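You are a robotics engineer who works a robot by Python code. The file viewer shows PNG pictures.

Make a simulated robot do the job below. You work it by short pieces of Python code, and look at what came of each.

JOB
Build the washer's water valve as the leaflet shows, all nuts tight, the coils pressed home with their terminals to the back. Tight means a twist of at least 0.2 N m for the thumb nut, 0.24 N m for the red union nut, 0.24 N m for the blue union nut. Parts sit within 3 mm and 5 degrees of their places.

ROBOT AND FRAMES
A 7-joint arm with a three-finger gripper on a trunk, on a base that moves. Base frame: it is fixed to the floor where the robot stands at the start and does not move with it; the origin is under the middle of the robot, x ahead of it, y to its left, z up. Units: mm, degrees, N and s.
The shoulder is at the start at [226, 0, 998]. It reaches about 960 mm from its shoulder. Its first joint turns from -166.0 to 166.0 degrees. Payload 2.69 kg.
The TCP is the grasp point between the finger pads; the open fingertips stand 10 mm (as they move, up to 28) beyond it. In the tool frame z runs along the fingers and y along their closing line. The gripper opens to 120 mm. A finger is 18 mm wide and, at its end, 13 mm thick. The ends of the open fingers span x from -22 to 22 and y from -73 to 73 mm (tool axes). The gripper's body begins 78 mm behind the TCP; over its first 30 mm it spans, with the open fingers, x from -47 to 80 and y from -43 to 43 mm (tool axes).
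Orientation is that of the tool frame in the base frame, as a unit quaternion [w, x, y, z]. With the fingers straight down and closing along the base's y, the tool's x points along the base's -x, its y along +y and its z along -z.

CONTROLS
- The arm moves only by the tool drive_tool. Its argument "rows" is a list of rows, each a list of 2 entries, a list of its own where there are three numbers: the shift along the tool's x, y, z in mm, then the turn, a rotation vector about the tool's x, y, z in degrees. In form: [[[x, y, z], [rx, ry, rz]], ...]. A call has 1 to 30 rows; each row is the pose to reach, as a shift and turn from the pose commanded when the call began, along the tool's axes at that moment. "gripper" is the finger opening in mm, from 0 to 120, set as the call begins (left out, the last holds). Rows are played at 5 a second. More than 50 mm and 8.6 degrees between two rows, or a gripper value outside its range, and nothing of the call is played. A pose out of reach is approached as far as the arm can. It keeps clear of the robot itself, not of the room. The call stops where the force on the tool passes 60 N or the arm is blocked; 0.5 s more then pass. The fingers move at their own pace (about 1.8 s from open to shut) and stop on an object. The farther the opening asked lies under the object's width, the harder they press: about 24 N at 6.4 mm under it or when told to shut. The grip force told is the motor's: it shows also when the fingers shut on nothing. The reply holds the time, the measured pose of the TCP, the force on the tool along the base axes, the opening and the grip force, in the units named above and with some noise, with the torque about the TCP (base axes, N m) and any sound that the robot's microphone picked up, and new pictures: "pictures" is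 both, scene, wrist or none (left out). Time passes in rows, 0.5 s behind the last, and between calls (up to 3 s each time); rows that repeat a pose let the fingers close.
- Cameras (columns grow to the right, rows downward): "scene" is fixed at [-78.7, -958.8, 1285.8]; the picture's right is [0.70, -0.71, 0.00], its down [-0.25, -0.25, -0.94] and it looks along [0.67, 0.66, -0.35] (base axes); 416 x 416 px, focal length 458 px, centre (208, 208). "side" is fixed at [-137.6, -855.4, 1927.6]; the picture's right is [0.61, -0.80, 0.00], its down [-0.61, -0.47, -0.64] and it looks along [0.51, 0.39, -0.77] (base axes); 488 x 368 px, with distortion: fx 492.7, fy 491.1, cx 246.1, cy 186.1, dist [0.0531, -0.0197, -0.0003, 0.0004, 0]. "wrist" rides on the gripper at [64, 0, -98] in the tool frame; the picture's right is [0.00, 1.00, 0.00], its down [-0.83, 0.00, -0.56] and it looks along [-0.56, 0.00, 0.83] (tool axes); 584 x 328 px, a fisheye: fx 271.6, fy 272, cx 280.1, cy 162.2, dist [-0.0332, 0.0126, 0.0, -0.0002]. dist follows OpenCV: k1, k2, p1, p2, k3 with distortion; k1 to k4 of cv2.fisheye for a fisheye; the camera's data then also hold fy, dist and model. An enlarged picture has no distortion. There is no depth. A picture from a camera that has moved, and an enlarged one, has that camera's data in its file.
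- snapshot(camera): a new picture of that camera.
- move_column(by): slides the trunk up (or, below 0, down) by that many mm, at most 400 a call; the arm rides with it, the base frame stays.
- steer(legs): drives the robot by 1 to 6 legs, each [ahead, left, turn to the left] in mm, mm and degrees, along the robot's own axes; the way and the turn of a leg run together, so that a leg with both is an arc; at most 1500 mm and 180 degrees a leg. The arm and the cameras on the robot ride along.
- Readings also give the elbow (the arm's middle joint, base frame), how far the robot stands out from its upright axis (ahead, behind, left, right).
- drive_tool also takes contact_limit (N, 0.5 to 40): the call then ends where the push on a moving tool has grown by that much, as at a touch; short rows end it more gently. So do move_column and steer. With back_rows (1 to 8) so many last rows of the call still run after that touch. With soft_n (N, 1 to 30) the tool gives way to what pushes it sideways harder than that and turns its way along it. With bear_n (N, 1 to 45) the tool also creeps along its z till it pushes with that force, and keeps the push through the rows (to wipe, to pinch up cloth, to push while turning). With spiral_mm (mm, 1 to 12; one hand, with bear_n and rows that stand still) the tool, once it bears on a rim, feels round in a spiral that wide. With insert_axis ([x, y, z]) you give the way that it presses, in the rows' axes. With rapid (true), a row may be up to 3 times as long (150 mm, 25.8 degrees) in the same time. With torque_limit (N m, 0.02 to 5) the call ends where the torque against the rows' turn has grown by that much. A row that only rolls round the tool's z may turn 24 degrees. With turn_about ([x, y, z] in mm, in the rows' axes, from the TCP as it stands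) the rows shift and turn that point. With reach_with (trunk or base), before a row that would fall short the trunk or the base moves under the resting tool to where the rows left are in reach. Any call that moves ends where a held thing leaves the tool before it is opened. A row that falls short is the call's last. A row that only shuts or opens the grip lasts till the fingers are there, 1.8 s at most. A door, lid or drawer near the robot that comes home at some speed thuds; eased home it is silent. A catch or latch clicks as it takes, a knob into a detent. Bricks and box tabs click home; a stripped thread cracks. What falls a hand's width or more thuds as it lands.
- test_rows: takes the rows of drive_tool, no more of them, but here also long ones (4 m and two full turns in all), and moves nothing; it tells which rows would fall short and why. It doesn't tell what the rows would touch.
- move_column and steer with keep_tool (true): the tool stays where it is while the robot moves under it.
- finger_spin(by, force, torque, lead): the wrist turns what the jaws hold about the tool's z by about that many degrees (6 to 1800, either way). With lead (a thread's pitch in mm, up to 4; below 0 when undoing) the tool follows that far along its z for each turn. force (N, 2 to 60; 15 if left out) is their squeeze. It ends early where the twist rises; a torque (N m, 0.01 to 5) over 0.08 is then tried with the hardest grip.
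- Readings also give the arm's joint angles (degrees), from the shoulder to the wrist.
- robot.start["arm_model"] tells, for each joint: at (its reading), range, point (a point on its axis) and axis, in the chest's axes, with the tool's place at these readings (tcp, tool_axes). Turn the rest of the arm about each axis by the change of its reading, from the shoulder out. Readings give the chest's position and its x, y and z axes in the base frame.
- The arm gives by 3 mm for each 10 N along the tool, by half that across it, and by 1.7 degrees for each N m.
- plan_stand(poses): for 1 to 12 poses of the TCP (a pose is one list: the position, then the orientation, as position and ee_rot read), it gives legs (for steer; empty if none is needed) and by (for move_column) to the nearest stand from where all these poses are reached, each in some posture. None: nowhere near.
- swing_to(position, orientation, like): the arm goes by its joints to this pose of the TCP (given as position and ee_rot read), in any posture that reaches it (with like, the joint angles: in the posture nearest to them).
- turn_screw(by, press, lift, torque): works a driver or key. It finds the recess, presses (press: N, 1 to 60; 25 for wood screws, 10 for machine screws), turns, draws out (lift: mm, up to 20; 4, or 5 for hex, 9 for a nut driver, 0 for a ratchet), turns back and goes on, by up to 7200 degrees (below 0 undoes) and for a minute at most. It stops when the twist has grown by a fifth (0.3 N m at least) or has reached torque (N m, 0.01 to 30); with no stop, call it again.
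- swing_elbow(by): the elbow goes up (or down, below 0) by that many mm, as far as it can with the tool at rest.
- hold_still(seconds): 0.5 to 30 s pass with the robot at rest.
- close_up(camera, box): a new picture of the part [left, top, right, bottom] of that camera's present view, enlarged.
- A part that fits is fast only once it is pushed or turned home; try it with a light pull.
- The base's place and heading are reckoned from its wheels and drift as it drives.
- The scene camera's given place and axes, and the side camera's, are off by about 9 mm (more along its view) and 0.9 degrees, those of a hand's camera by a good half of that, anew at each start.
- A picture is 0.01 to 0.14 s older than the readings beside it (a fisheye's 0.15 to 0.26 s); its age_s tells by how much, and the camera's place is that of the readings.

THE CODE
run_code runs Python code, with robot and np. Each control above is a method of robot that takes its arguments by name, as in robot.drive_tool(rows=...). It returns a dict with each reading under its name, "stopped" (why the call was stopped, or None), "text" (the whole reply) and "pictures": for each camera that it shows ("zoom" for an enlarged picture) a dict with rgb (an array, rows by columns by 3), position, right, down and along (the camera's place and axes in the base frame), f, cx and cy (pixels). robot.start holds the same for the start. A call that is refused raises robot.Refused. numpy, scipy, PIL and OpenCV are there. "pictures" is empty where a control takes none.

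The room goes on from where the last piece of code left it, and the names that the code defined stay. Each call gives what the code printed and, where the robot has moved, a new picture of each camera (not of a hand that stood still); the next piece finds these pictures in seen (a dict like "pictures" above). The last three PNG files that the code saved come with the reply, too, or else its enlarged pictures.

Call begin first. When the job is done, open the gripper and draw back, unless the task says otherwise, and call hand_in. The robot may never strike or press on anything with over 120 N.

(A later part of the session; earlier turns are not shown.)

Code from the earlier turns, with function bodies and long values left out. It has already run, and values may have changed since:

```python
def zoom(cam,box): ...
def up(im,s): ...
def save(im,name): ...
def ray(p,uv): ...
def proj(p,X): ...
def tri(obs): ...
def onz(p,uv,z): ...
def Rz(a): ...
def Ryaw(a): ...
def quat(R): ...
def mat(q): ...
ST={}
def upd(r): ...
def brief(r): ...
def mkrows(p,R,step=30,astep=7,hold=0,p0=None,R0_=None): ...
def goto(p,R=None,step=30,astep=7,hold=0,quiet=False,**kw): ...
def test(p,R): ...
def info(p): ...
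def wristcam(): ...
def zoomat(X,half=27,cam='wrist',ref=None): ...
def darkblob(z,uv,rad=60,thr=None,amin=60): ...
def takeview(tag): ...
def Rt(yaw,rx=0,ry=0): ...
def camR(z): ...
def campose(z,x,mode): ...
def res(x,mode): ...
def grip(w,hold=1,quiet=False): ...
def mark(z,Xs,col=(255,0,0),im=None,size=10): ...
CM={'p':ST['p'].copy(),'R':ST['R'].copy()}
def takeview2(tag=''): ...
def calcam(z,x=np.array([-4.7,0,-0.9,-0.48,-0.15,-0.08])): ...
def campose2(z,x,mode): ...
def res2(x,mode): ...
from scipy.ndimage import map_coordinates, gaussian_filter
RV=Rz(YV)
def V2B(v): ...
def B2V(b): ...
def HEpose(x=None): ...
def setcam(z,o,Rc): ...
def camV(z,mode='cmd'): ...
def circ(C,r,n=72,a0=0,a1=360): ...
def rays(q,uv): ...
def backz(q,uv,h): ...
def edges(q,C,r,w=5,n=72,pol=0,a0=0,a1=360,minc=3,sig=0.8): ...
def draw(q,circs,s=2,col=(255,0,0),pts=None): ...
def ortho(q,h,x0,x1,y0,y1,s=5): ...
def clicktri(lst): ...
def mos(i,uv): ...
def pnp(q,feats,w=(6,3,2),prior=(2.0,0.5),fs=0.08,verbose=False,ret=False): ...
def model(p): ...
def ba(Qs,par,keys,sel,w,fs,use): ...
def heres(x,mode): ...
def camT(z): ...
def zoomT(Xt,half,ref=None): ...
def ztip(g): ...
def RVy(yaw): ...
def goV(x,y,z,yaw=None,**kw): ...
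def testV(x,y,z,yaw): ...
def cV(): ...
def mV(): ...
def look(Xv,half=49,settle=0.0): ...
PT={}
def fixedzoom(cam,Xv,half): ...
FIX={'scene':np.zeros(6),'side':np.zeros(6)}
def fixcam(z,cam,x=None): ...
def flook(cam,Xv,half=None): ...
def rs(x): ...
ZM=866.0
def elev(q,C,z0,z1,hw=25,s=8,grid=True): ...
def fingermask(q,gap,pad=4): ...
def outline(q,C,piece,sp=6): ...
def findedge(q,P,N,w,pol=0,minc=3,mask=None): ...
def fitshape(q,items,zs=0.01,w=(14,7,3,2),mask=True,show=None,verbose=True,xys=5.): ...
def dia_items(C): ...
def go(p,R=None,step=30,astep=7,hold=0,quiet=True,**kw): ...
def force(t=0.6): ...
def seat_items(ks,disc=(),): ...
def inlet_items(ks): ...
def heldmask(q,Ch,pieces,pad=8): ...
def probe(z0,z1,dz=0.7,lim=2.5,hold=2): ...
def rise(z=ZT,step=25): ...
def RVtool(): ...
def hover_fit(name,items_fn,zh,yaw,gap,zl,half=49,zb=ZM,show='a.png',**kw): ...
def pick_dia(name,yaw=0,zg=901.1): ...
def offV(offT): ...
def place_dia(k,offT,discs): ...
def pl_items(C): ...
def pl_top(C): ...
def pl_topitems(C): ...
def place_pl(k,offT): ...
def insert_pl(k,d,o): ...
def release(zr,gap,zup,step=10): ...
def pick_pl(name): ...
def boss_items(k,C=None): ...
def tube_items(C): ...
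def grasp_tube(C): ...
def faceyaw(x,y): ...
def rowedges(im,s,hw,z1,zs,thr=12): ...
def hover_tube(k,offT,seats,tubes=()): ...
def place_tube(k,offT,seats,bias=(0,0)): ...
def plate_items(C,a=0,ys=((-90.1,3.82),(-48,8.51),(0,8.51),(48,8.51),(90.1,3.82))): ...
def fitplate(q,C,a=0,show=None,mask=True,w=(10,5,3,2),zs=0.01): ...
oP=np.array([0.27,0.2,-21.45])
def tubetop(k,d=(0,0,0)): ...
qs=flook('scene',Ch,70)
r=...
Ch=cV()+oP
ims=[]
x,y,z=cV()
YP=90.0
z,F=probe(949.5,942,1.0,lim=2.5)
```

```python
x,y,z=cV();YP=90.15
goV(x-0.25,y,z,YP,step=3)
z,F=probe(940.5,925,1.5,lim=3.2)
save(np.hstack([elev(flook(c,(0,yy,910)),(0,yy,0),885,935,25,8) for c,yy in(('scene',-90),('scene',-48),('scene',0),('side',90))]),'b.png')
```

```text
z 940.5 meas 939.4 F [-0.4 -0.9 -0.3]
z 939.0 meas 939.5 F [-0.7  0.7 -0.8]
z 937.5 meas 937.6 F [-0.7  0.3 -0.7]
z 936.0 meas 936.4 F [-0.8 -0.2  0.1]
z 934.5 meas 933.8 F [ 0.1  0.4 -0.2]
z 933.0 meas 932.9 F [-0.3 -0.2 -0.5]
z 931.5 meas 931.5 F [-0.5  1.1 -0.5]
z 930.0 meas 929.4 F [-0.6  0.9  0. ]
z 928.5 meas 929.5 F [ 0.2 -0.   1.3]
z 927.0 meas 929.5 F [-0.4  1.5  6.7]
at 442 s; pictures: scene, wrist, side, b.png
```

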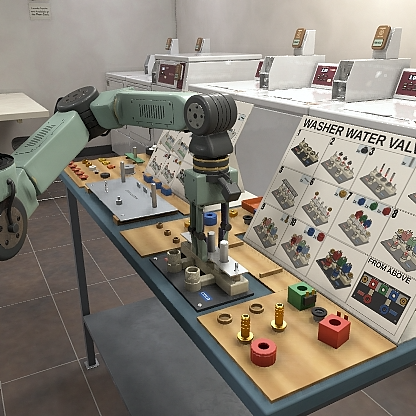

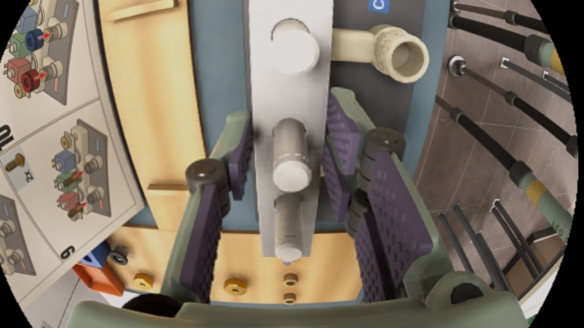

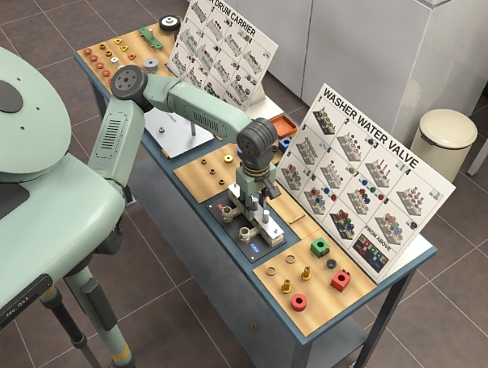

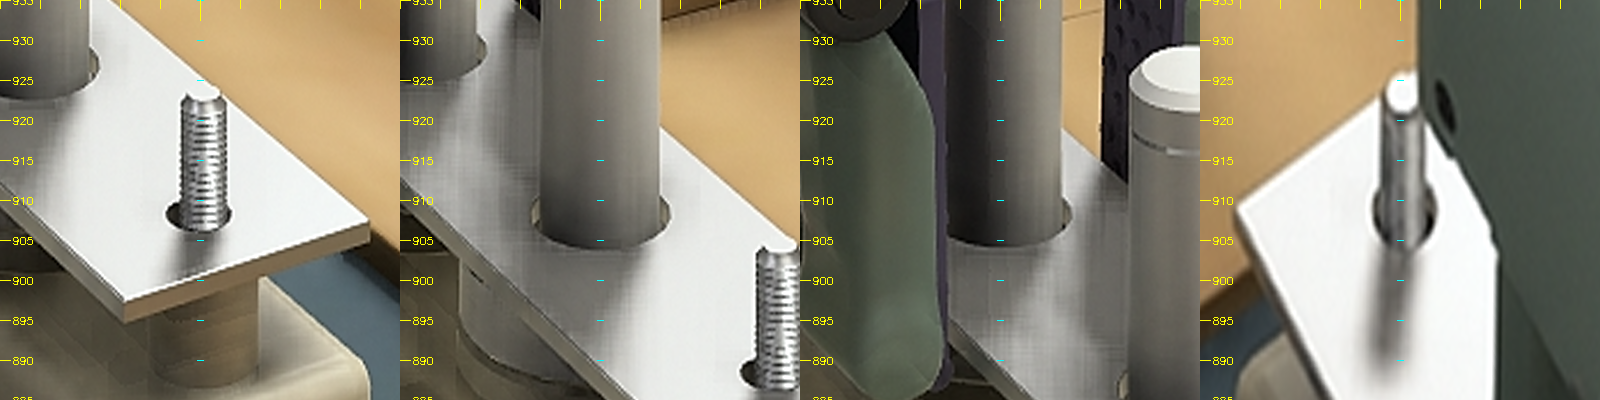

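```python
release(928.6,50,990);rise()
goV(0,40,1012,0,gripper=60,hold=3)
save(np.hstack([elev(flook(c,(0,yy,910)),(0,yy,0),885,935,25,8) for c,yy in(('scene',-90),('scene',-48),('scene',0),('scene',90))]),'b.png')
q=look([-5,10,905],110,0.5);save(up(q['rgb'],1.5),'a.png')
d=fitshape(q,inlet_items([1,-1]),w=(6,3,2),zs=1)
qs=flook('scene',(0,90,915));im=elev(qs,(0,90,0),900,930,8,25,grid=False);save(im,'c.png')
g=im[150:520,170:230].astype(float).mean((1,2));g-=gaussian_filter(g,20);sp=abs(np.fft.rfft(g*np.hanning(len(g)),8192));f=np.fft.rfftfreq(8192,1/25);print('pitch',1/f[np.argmax(sp*(f>0.3))])
```

```text
fit shift [-0.34 -0.44 -1.89] n 68 inl 0.81 bias px 0.15
pitch 1.0082461538461538
at 450 s; pictures: scene, wrist, side, b.png, a.png, c.png
```

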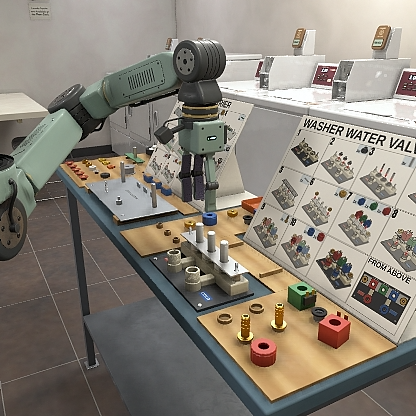

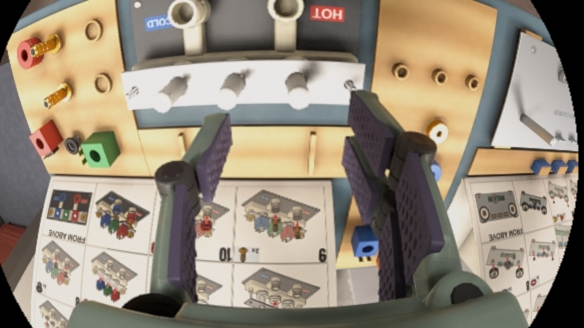

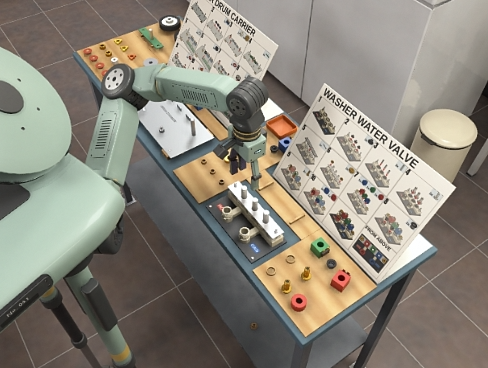

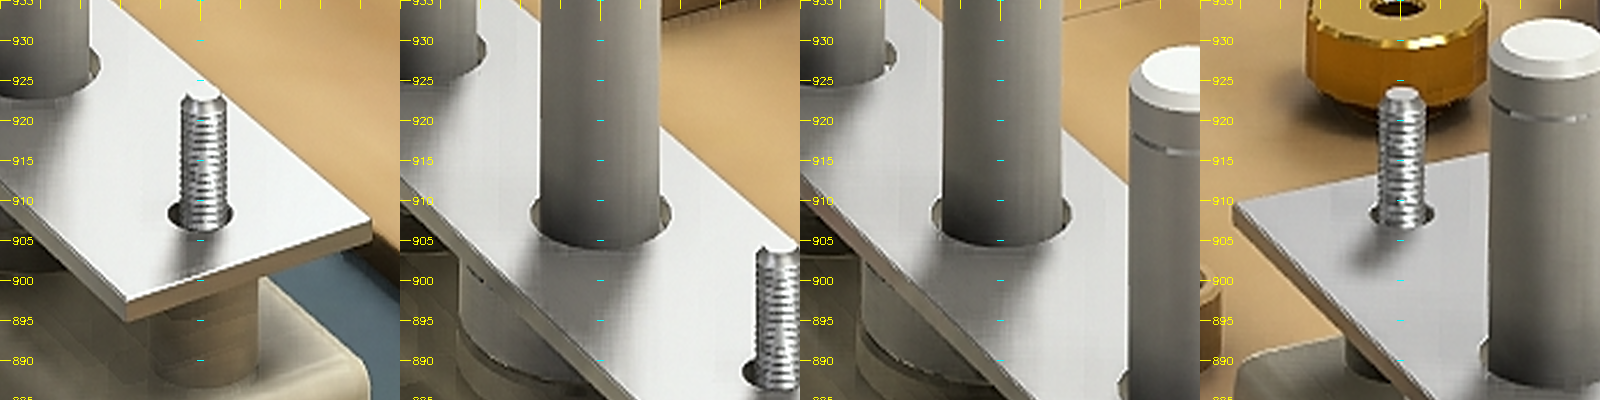

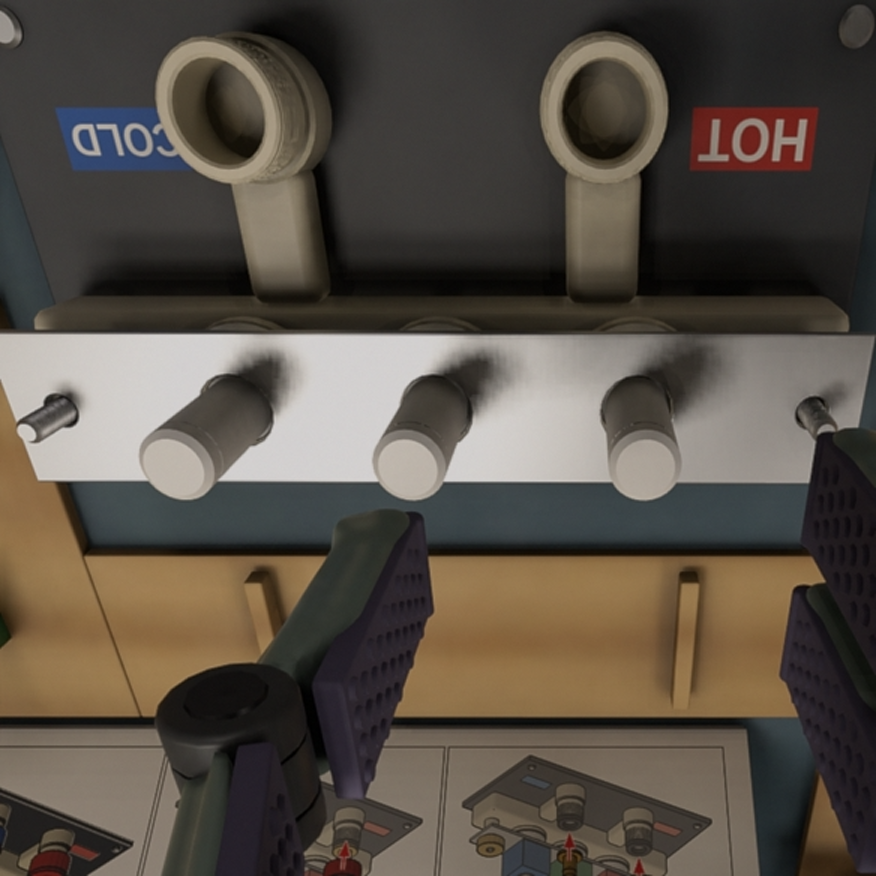

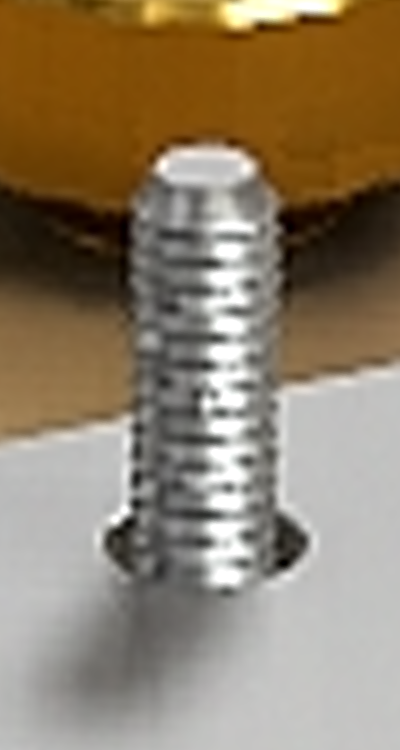

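```python
goV(20,130,1020,45,gripper=26,hold=3)
print(ST['r']['joint angles'],ST['r']['clock'])
def yawV(R=None):
    R=ST['R'] if R is None else R
    v=RV.T@R[:,1];return np.degrees(np.arctan2(v[1],v[0]))-90
try:
    r=upd(robot.finger_spin(by=200,force=10,lead=1.0));print(r['text']);print(yawV(),mV())
except robot.Refused as e: print('refused',e)
```

```text
[-47.9, 113.6, 65.4, 109.7, 58.6, 103.1, 82.5] 451.9
clock: 453.9
position: [549.7, -294.3, 1019.4]
ee_rot: [-0.001, -0.231, 0.973, 0.001]
contact_force: [0.0, 0.4, -0.4]
mean force: [-0.08, 0.01, -0.05]
moment: [0.02, -0.01, 0.03]
finger_gap: 0.1
grip_force: 19.1
joint angles: [-47.9, 113.7, 65.4, 109.7, 58.6, 103.1, 82.5]
elbow: [412.1, 20.1, 1157.0]
trunk travel left (down, up): [-575.0, 38.0]
robot x, y, heading: [-60.0, -195.5, 0.1]
stands out: [659.0, 306.0, 306.0, 306.0]
chest position: [66.7, -196.5, 998.3]
chest axes: [[1.0, -0.0002, 0.0], [0.0002, 1.0, 0.0], [0.0, 0.0, 1.0]]
fingers rolled: 0.0
strokes: 0
stopped: the jaws are shut, and hold nothing
44.660579571715544 [  20.41  130.52 1019.75]
at 454 s; pictures: scene, wrist, side
```

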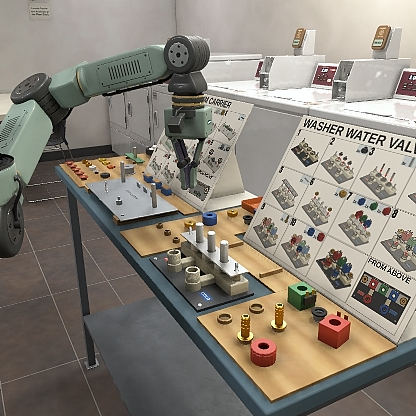

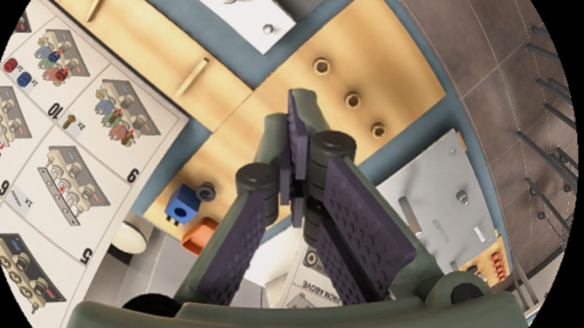

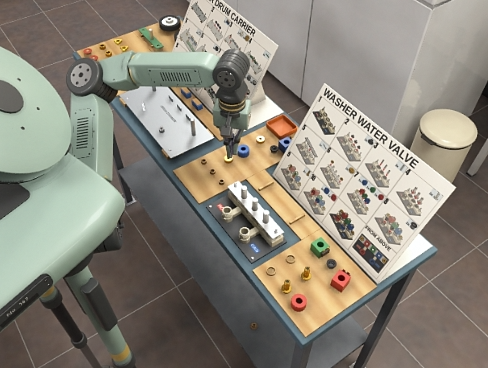

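```python
def thumb_items(C): return [(C,[(12.8,4.8),(12.8,13.2),(12.2,14)],0),(C,[(3.9,14)],0)]
grip(38,3,quiet=True)
PT['th1']=PT['th1']+[-1.2,0,0]
C,q=hover_fit('th1',thumb_items,922,0,38,875,half=49,zb=ZM,w=(20,10,5,3,2));print(C)
```

```text
fit shift [ 0.15 -0.73  0.  ] n 125 inl 0.56 bias px -0.37
[ 55.36 208.96 866.  ]
at 462 s; pictures: scene, wrist, side, a.png
```

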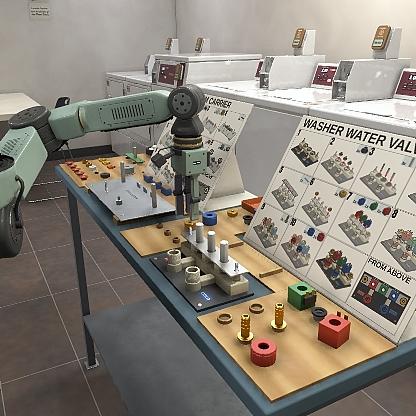

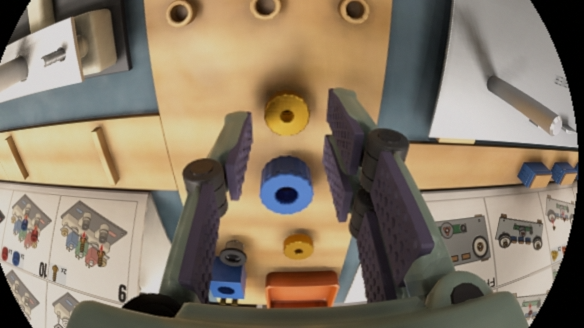

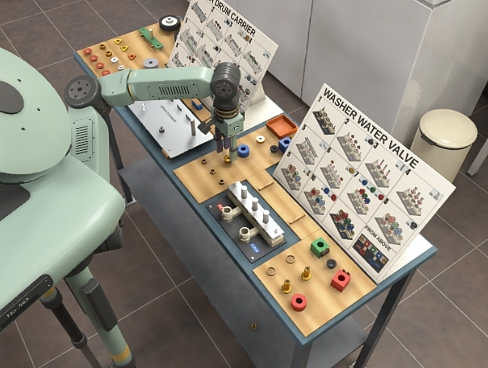

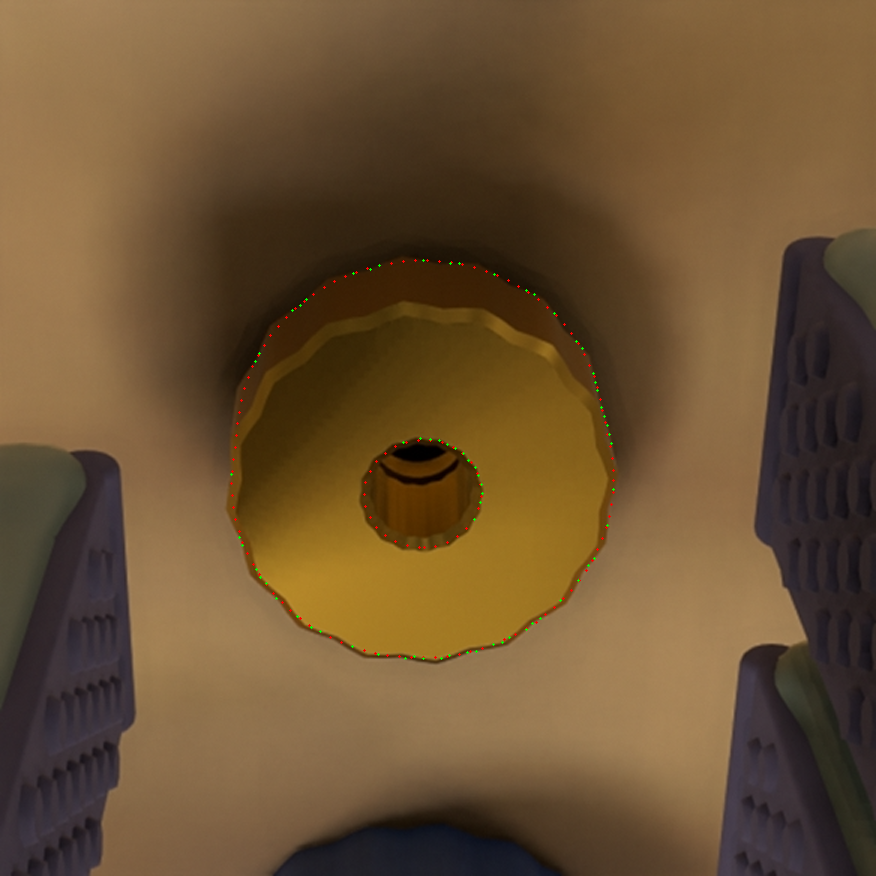

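```python
def thumb_items(C): return [(C,[(12.9,4.8),(12.9,13.2),(12.3,14)],0),(C,[(4.0,14)],0)]
def grasp_thumb(C):
    goV(C[0],C[1]-0.35,899,step=6,contact_limit=4);print(force())
    grip(21,3)
    goV(C[0],C[1]-0.35,935,step=8);brief(ST['r'])
    Ch=cV()+[0,0.3,-33];q=look(Ch+[0,0,10],49,0.5)
    d=fitshape(q,thumb_items(Ch),show='b.png',w=(16,8,4,2))
    fitshape(q,thumb_items(Ch+d),w=(4,2),zs=3)
    return RVtool().T@(Ch+d-cV())
offT=grasp_thumb(C);print(offT)
rise();yw=faceyaw(0,90);goV(0,90,1000,yw,hold=3)
T=cV();qs=flook('scene',T+[0,0,-25])
im=elev(qs,T,T[2]-50,T[2]+5,30,10,grid=False);rowedges(im,10,30,T[2]+5,[T[2]-15,T[2]-20,T[2]-27,T[2]-29,T[2]-34],thr=20)
save(elev(qs,T,T[2]-50,T[2]+5,30,12),'a.png')
```

```text
[ 0.47 -0.16 -0.1 ]
t 465.1 p [608.2, -230.9, 899.6] F [0.7, -0.6, -0.8] M [0.0, -0.03, -0.01] gap 25.2 gf 11.9 stop None
t 466.4 p [607.6, -231.6, 935.3] F [0.2, 0.1, 0.0] M [-0.01, 0.01, 0.05] gap 25.2 gf 11.4 stop None
fit shift [-0.19  0.04  0.  ] n 112 inl 0.57 bias px -0.35
fit shift [-0.06 -0.    0.11] n 112 inl 0.56 bias px -0.29
[ 0.19  0.34 33.  ]
985.0 [(np.float32(-22.82), 59), (np.float32(-21.41), 21), (np.float32(-10.1), 52), (np.float32(9.77), 20), (np.float32(10.27), 74), (np.float32(21.82), 68), (np.float32(23.43), 25)]
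980.0 [(np.float32(-22.27), 80), (np.float32(8.99), 21), (np.float32(10.34), 90), (np.float32(10.9), 29), (np.float32(13.37), 22), (np.float32(22.71), 80), (np.float32(23.74), 56), (np.float32(24.16), 31), (np.float32(26.47), 23), (np.float32(28.98), 39), (np.float32(29.51), 76)]
973.0 [(np.float32(-13.17), 93), (np.float32(-10.82), 33), (np.float32(10.85), 69), (np.float32(13.2), 78), (np.float32(27.9), 54), (np.float32(28.54), 43)]
971.0 [(np.float32(-12.22), 63), (np.float32(-10.68), 28), (np.float32(10.13), 21), (np.float32(10.8), 72), (np.float32(12.74), 67), (np.float32(14.06), 33), (np.float32(15.18), 42), (np.float32(27.05), 41), (np.float32(27.57), 57)]
966.0 [(np.float32(-9.77), 57), (np.float32(9.34), 39), (np.float32(10.0), 33), (np.float32(12.12), 23), (np.float32(20.76), 38), (np.float32(21.96), 33), (np.float32(24.68), 59), (np.float32(25.14), 64), (np.float32(29.42), 29)]
at 470 s; pictures: scene, wrist, side, b.png, a.png
```

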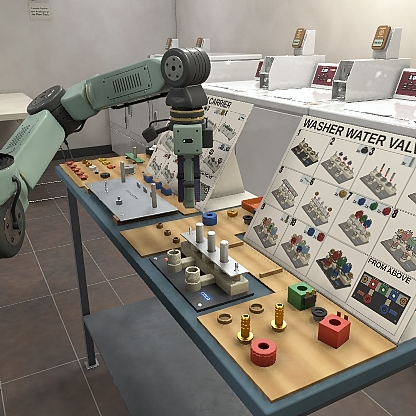

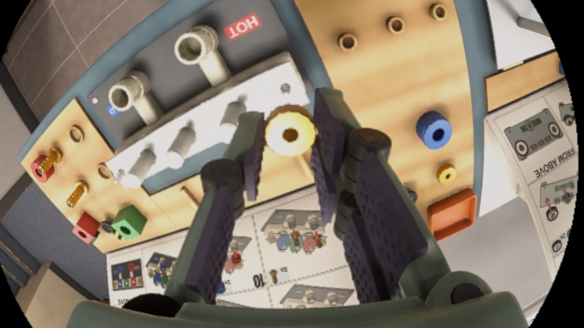

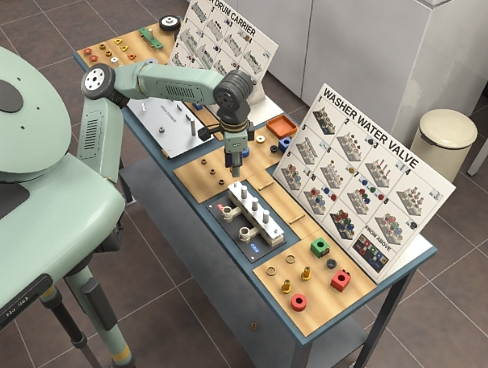

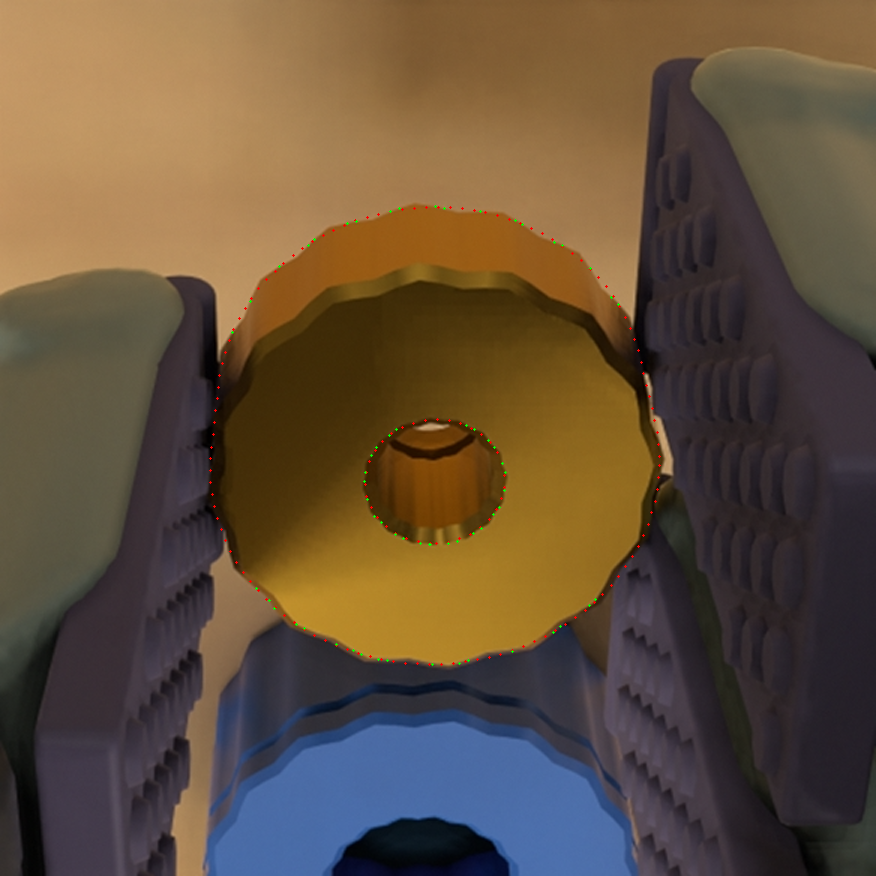

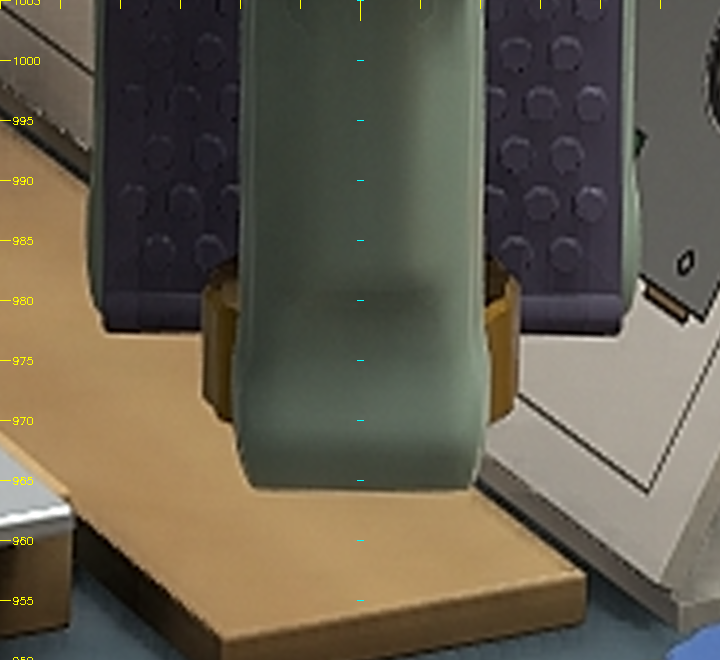

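```python
def stud_items(k,d=(0,0,0)): return [((d[0],90*k+d[1],923.5+d[2]),[(2.0,0)],-1)]
offT=np.array([0.17,0.34,33.])
print(testV(0,90,1000,112),testV(0,90,940,112),testV(0,90,940,-50))
goV(0,90,1010,45);goV(0,90,1010,112)
ex=RVtool()[:,0];P=np.array([0,90,0])-22*ex
goV(P[0],P[1],1000);goV(P[0],P[1],968,step=8,contact_limit=4)
q=look([0,90,922],35,0.5)
ds=fitshape(q,stud_items(1),w=(20,10,5,3,2),show='a.png',mask=None)
q2=look([0,48,945],35)
dt=fitshape(q2,tubetop(1),w=(10,5,3,2),show='b.png',mask=None)
print(ST['r']['joint angles'])
```

```text
every row is in reach every row is in reach every row is in reach
fit shift [-0.19  0.62 -0.  ] n 30 inl 1.0 bias px 0.49
fit shift [-0.48  0.9  -0.  ] n 70 inl 1.0 bias px 0.19
[-49.7, 111.6, 67.8, 120.2, 60.0, 96.8, 9.7]
at 477 s; pictures: scene, wrist, side, a.png, b.png
```

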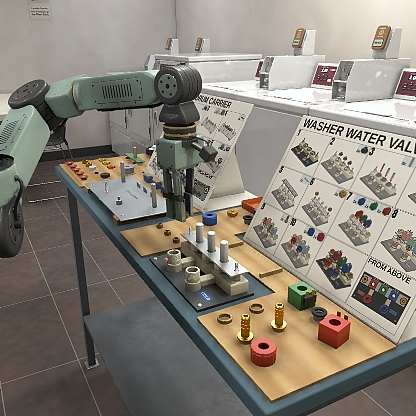

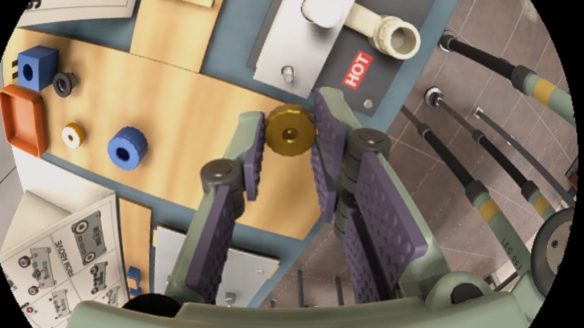

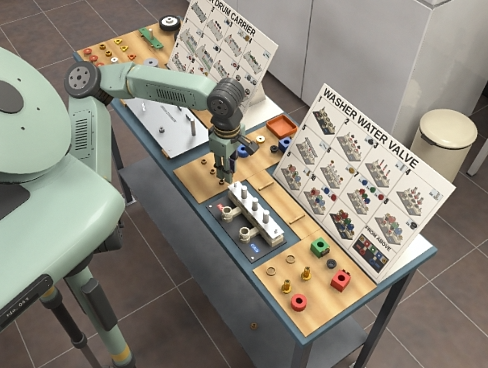

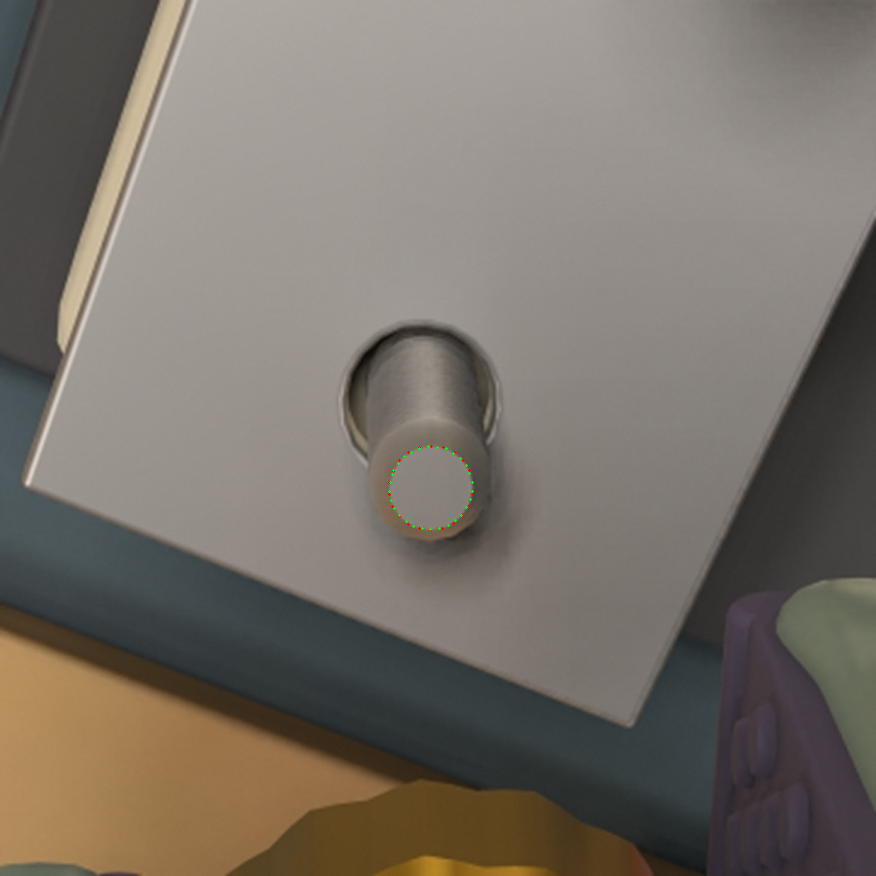

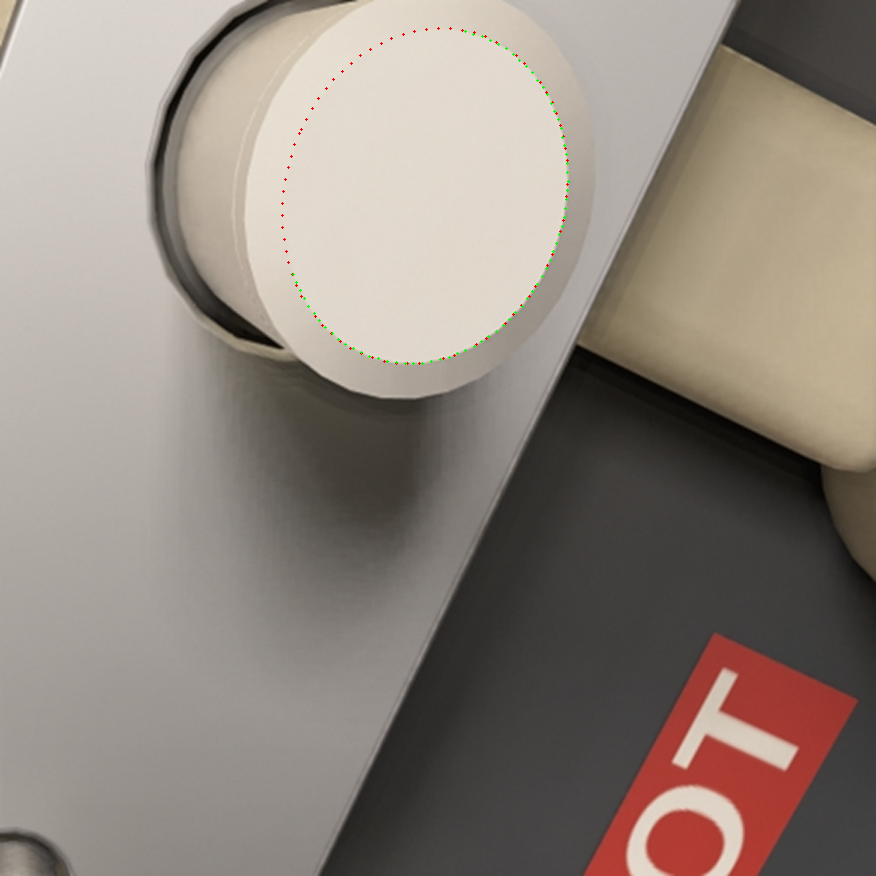

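```python
o=offV(offT);SP=np.array([0,90,0])+ds
goV(SP[0]-o[0],SP[1]-o[1],968,step=8);goV(SP[0]-o[0],SP[1]-o[1],960.5,step=4)
q2=look([0,48,945],35,0.5);dt2=fitshape(q2,tubetop(1),w=(10,5,3,2),mask=None)
SP=SP+(dt2-dt);print(SP)
goV(SP[0]-o[0],SP[1]-o[1],959,step=4)
z,F=probe(957.5,943,1.0,lim=2.8)
save(np.hstack([elev(flook(c,(0,90,920)),(0,90,0),900,950,25,10) for c in('scene','side')]),'b.png')
q=look([0,90,930],49);save(up(q['rgb'],1.5),'a.png')
```

```text
fit shift [-0.17  0.17 -0.  ] n 81 inl 0.98 bias px 0.35
[ 0.13 89.89 -0.  ]
z 957.5 meas 956.5 F [-0.4 -0.6  0.6]
z 956.5 meas 955.6 F [-1.2  0.4  1. ]
z 955.5 meas 954.9 F [-0.6  0.3  1.2]
z 954.5 meas 954.0 F [-1.  -0.5  0.9]
z 953.5 meas 954.1 F [-1.  -0.2 -1.1]
z 952.5 meas 952.5 F [-0.4 -0.1 -0.1]
z 951.5 meas 952.5 F [-1.2 -0.4  0.6]
z 950.5 meas 950.6 F [-1.2 -0.1  0.7]
z 949.5 meas 949.6 F [-0.7 -0.8  0.5]
z 948.5 meas 948.4 F [-0.5  0.3  0. ]
z 947.5 meas 948.5 F [-1.   1.1  0.9]
z 946.5 meas 946.6 F [-2.1  0.5  0.9]
z 945.5 meas 947.1 F [-0.3 -0.2  1. ]
z 944.5 meas 944.2 F [-1.9 -0.3  0.8]
z 943.5 meas 944.2 F [-0.8 -0.2  3.2]
at 492 s; pictures: scene, wrist, side, b.png, a.png
```

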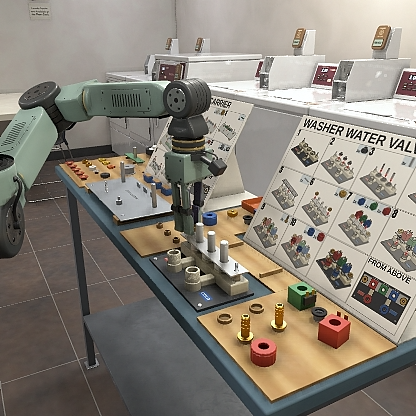

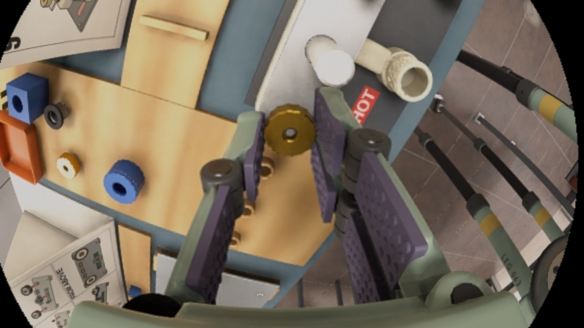

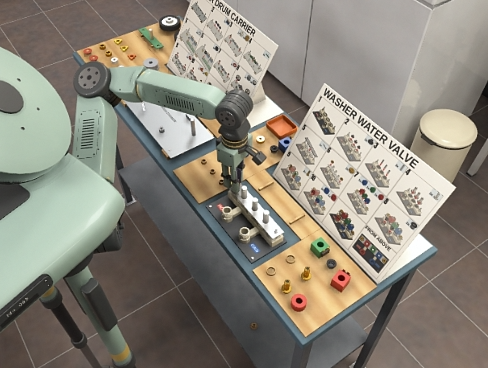

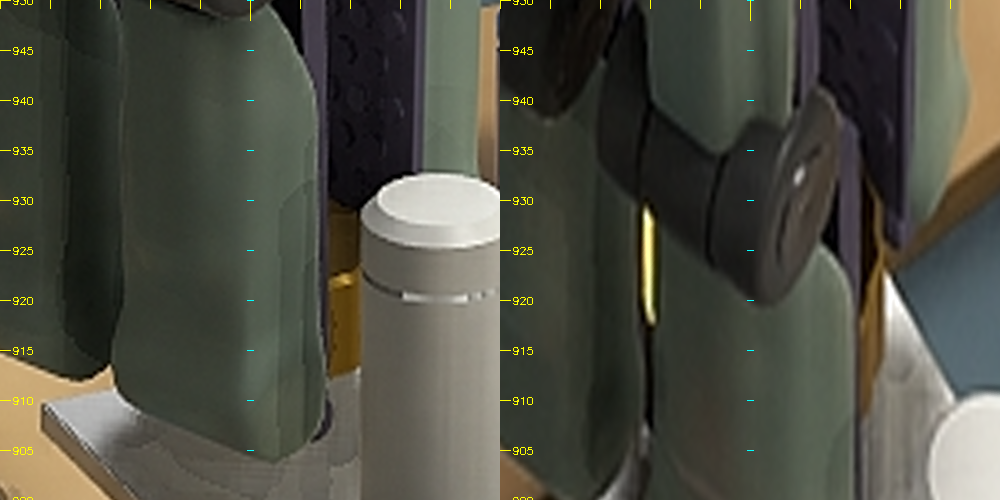

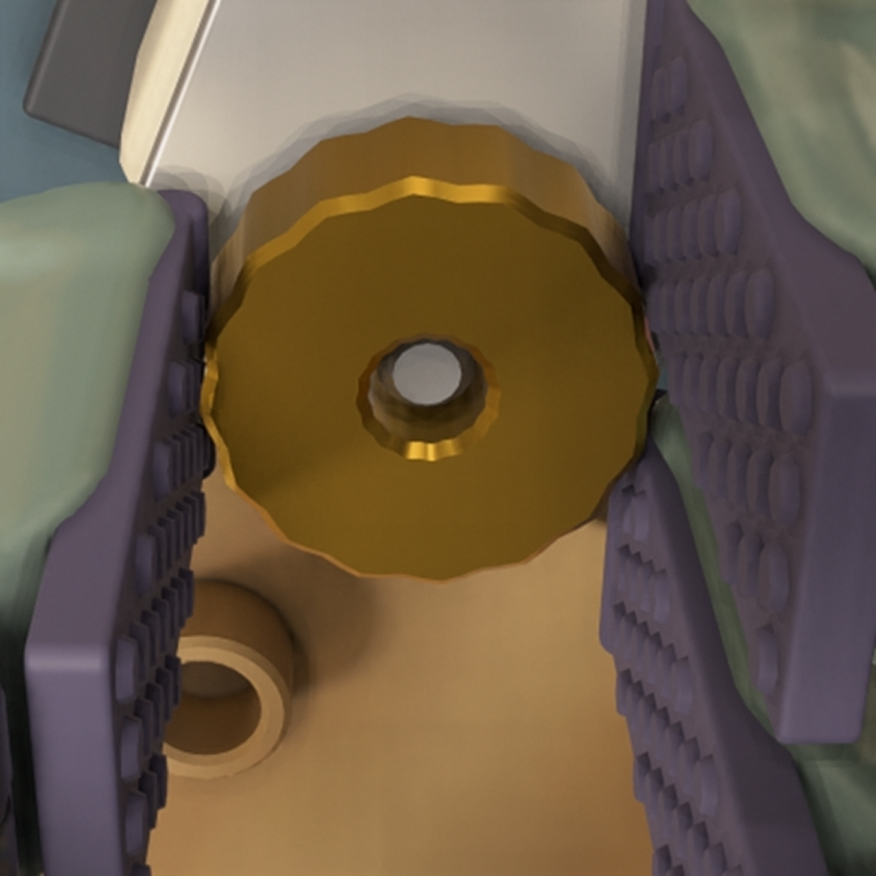

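```python
def cyaw(): return yawV(CM['R'])
def wrap(a): return (a+180)%360-180
def roll(ang,dz=0,about=(0,0),astep=8,hold=0,**kw):
    """turn about the tool's z (positive = clockwise from above) round a point in the tool, sinking by dz"""
    n=int(np.ceil(abs(ang)/astep));a=np.array([about[0],about[1],0.])
    def rel(f):
        Rr=Rz(ang*f);return a-Rr@a+np.array([0,0,dz*f]),Rr
    rows=[[list(map(float,rel(i/n)[0])),[0.,0.,float(ang*i/n)]] for i in range(1,n+1)]
    rows+= [rows[-1]]*hold
    y0=yawV()
    r=upd(robot.drive_tool(rows=rows,**kw));f=1.
    if r['stopped'] or 'short' in r['text']:
        turned=(y0-yawV())%360 if ang>0 else -((yawV()-y0)%360)
        if abs(turned)>abs(ang)+20: turned=wrap(turned)
        f=turned/ang;print('STOP',r['stopped'],'turned',round(turned,1))
    t,Rr=rel(f);CM['p']=CM['p']+CM['R']@t;CM['R']=CM['R']@Rr
    if 'sound' in r['text']: print([l for l in r['text'].split('\n') if 'sound' in l])
    return r
def state(tag=''):
    r=ST['r'];print(tag,'yaw %.1f cmd z %.1f meas z %.1f'%(yawV(),cV()[2],mV()[2]),'F',(np.array(r['contact_force'])@RV).round(1),'M',r['moment'],'gap',r['finger_gap'],'gf',r['grip_force'],'q7',r['joint angles'][6])
x,y,z=cV();goV(x,y,943.0,step=3);print(force())
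for i in range(4):
    r=roll(40,0.11,offT[:2],hold=3,torque_limit=0.15);state()
    if r['stopped']: break
print(r['text'])
q=look([0,90,930],49);save(up(q['rgb'],1.5),'a.png')
```

```text
[-0.35  0.1   4.8 ]
 yaw 71.7 cmd z 942.9 meas z 944.1 F [ 0.2 -0.2  5.3] M [0.04, 0.03, 0.05] gap 25.2 gf 11.8 q7 44.1
 yaw 31.8 cmd z 942.8 meas z 944.1 F [ 0.2 -0.4  5.8] M [0.0, 0.02, 0.04] gap 25.2 gf 11.5 q7 83.7
 yaw -8.5 cmd z 942.7 meas z 945.1 F [-0.7  0.2  5.4] M [0.02, 0.0, 0.01] gap 25.2 gf 11.5 q7 124.2
 yaw -48.5 cmd z 942.6 meas z 945.0 F [-0.7  0.7  2.7] M [0.03, 0.01, 0.03] gap 25.2 gf 11.4 q7 162.8
clock: 499.4
position: [517.3, -326.0, 944.6]
ee_rot: [0.0, 0.548, 0.836, 0.001]
contact_force: [-0.4, 0.9, 2.7]
mean force: [-0.36, 0.79, 2.79]
moment: [0.03, 0.01, 0.03]
finger_gap: 25.2
grip_force: 11.4
joint angles: [-42.6, 102.1, 66.9, 121.1, 67.4, 102.7, 162.8]
elbow: [445.1, 14.0, 1089.0]
joints allow a turn about the tool's z of: [10.0, -340.0]
trunk travel left (down, up): [-575.0, 38.0]
robot x, y, heading: [-60.0, -195.5, 0.1]
stands out: [625.0, 306.0, 306.0, 306.0]
chest position: [67.5, -196.8, 997.6]
chest axes: [[1.0, -0.0002, 0.0002], [0.0002, 1.0, -0.0001], [-0.0002, 0.0001, 1.0]]
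at 499 s; pictures: scene, wrist, side, a.png
```

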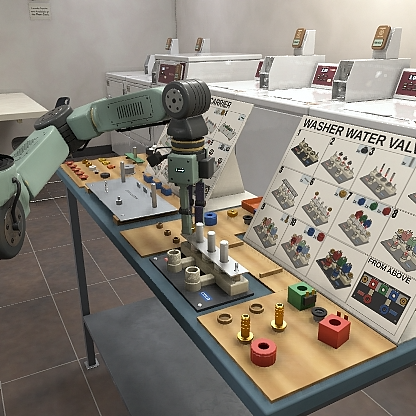

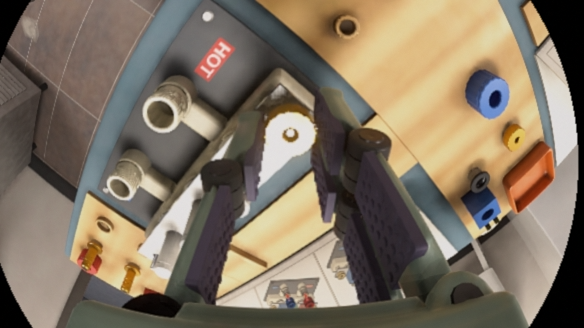

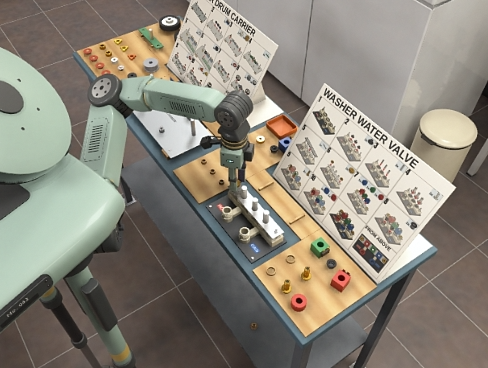

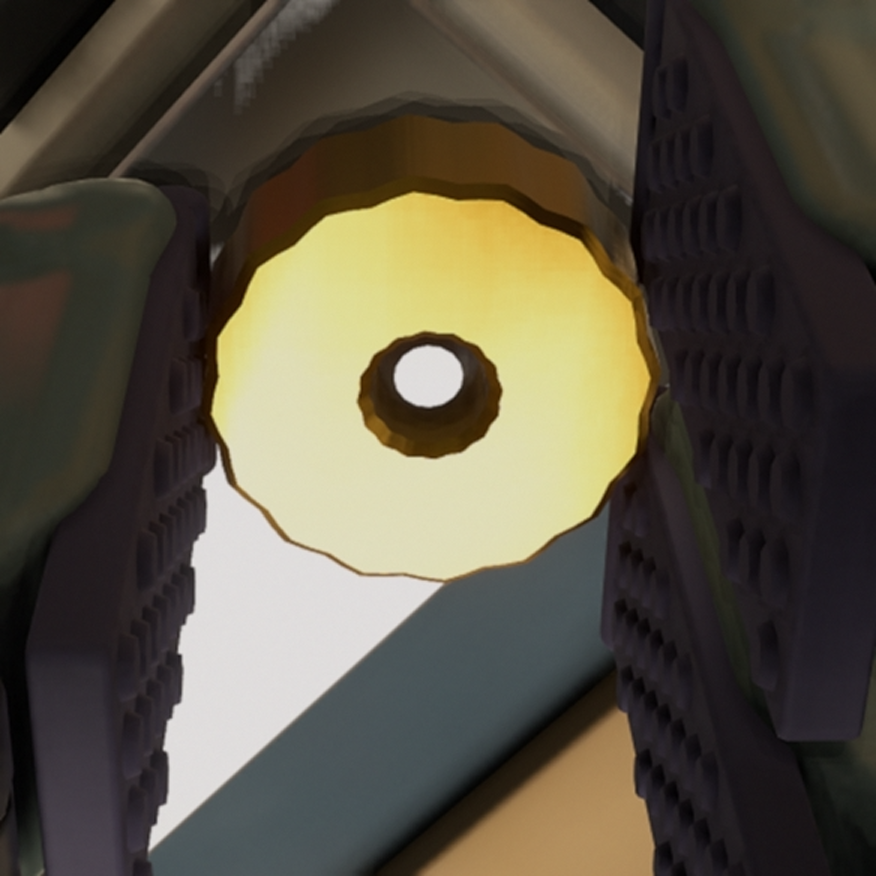

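```python
def rundown(n,y_start,y_end,gopen,gshut,lead,about,tl=0.12,zmin=0):
    for i in range(n):
        grip(gopen,2,quiet=True)
        back=(y_start-cyaw())%360
        r=roll(-back,0,about,astep=8.5,contact_limit=6)
        if r['stopped']: state('back');return r
        grip(gshut,3,quiet=True)
        A=(y_start-y_end)
        if cV()[2]<zmin: print('zmin');return None
        r=roll(A,lead*A/360,about,astep=8,hold=2,torque_limit=tl);state(i)
        if r['stopped']: return r
r=rundown(4,110,-48,33,21,1.0,(0,0.34))
q=look([0,90,930],49);save(up(q['rgb'],1.5),'a.png')
```

```text
0 yaw -48.4 cmd z 942.1 meas z 943.0 F [-2.6  0.9 -0.4] M [0.03, 0.01, 0.02] gap 25.0 gf 11.5 q7 162.0
1 yaw -48.8 cmd z 941.7 meas z 941.6 F [-3.2  0.8  0.1] M [0.05, 0.03, -0.01] gap 24.9 gf 12.8 q7 162.8
2 yaw -48.4 cmd z 941.2 meas z 941.8 F [ 0.   0.5 -0.5] M [0.01, 0.03, 0.02] gap 25.1 gf 13.4 q7 163.2
3 yaw -48.4 cmd z 940.8 meas z 942.0 F [-3.6  0.8 -0.4] M [0.03, 0.04, 0.06] gap 25.1 gf 11.7 q7 163.1
at 542 s; pictures: scene, wrist, side, a.png
```

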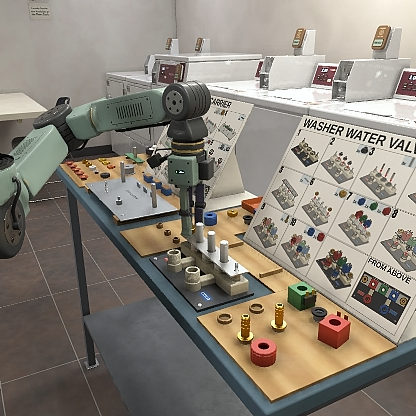

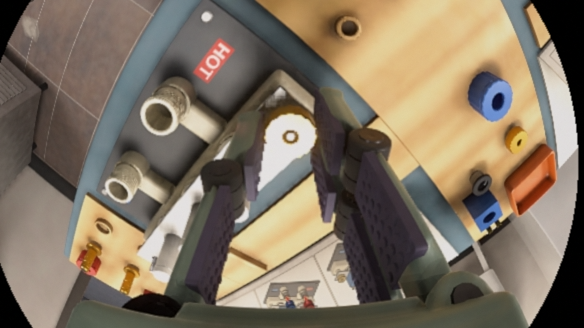

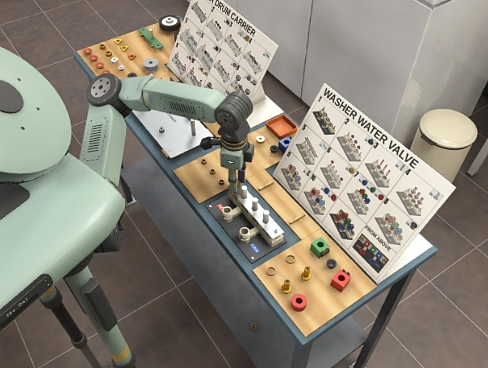

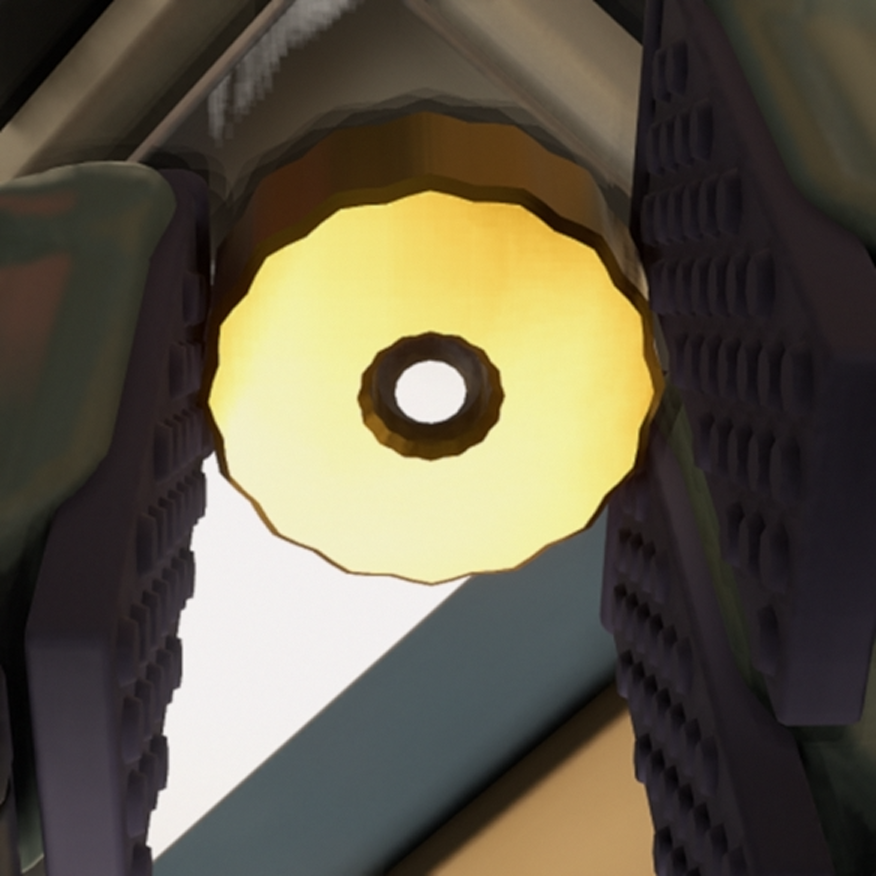

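```python
r=rundown(6,110,-48,33,21,1.0,(0,0.34),zmin=938)
print(ST['r']['text'])
q=look([0,90,930],49);save(up(q['rgb'],1.5),'a.png')
```

```text
0 yaw -48.2 cmd z 940.4 meas z 941.9 F [ 0.6 -0.5  0.3] M [0.01, 0.02, -0.03] gap 25.1 gf 14.0 q7 163.0
1 yaw -48.5 cmd z 939.9 meas z 939.6 F [-3.   0.4 -0.5] M [0.03, 0.01, 0.02] gap 24.7 gf 13.5 q7 162.3
2 yaw -48.6 cmd z 939.5 meas z 939.9 F [-0.7  0.9  0.3] M [-0.02, -0.03, 0.01] gap 25.2 gf 13.3 q7 162.9
3 yaw -48.5 cmd z 939.0 meas z 938.8 F [ 1.1 -0.7 -0.6] M [0.0, -0.02, -0.01] gap 24.8 gf 11.6 q7 162.0
4 yaw -48.1 cmd z 938.6 meas z 939.1 F [0.1 0.9 0.3] M [-0.04, -0.05, 0.04] gap 25.2 gf 12.7 q7 162.6
STOP stopped in row 16: the torque grew by the amount asked; the commanded pose is now the measured one turned 118.6
5 yaw -8.9 cmd z 938.3 meas z 937.5 F [ 0.2 -0.  -0.1] M [-0.01, -0.02, -0.02] gap 24.6 gf 12.0 q7 124.9
clock: 606.9
position: [517.8, -326.7, 937.1]
ee_rot: [0.0, 0.232, 0.973, 0.0]
contact_force: [0.2, -0.1, -0.1]
moment: [-0.01, -0.02, -0.02]
finger_gap: 24.6
grip_force: 12.0
joint angles: [-44.1, 104.9, 69.3, 121.5, 66.2, 99.0, 124.9]
elbow: [439.2, 20.4, 1103.0]
joints allow a turn about the tool's z of: [50.0, -300.0]
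trunk travel left (down, up): [-575.0, 38.0]
robot x, y, heading: [-60.0, -195.5, 0.1]
stands out: [626.0, 306.0, 306.0, 306.0]
chest position: [66.1, -197.2, 997.5]
chest axes: [[1.0, -0.0002, 0.0], [0.0002, 1.0, 0.0], [0.0, 0.0, 1.0]]
stopped in row 16: the torque grew by the amount asked; the commanded pose is now the measured one
at 607 s; pictures: scene, wrist, side, a.png
```

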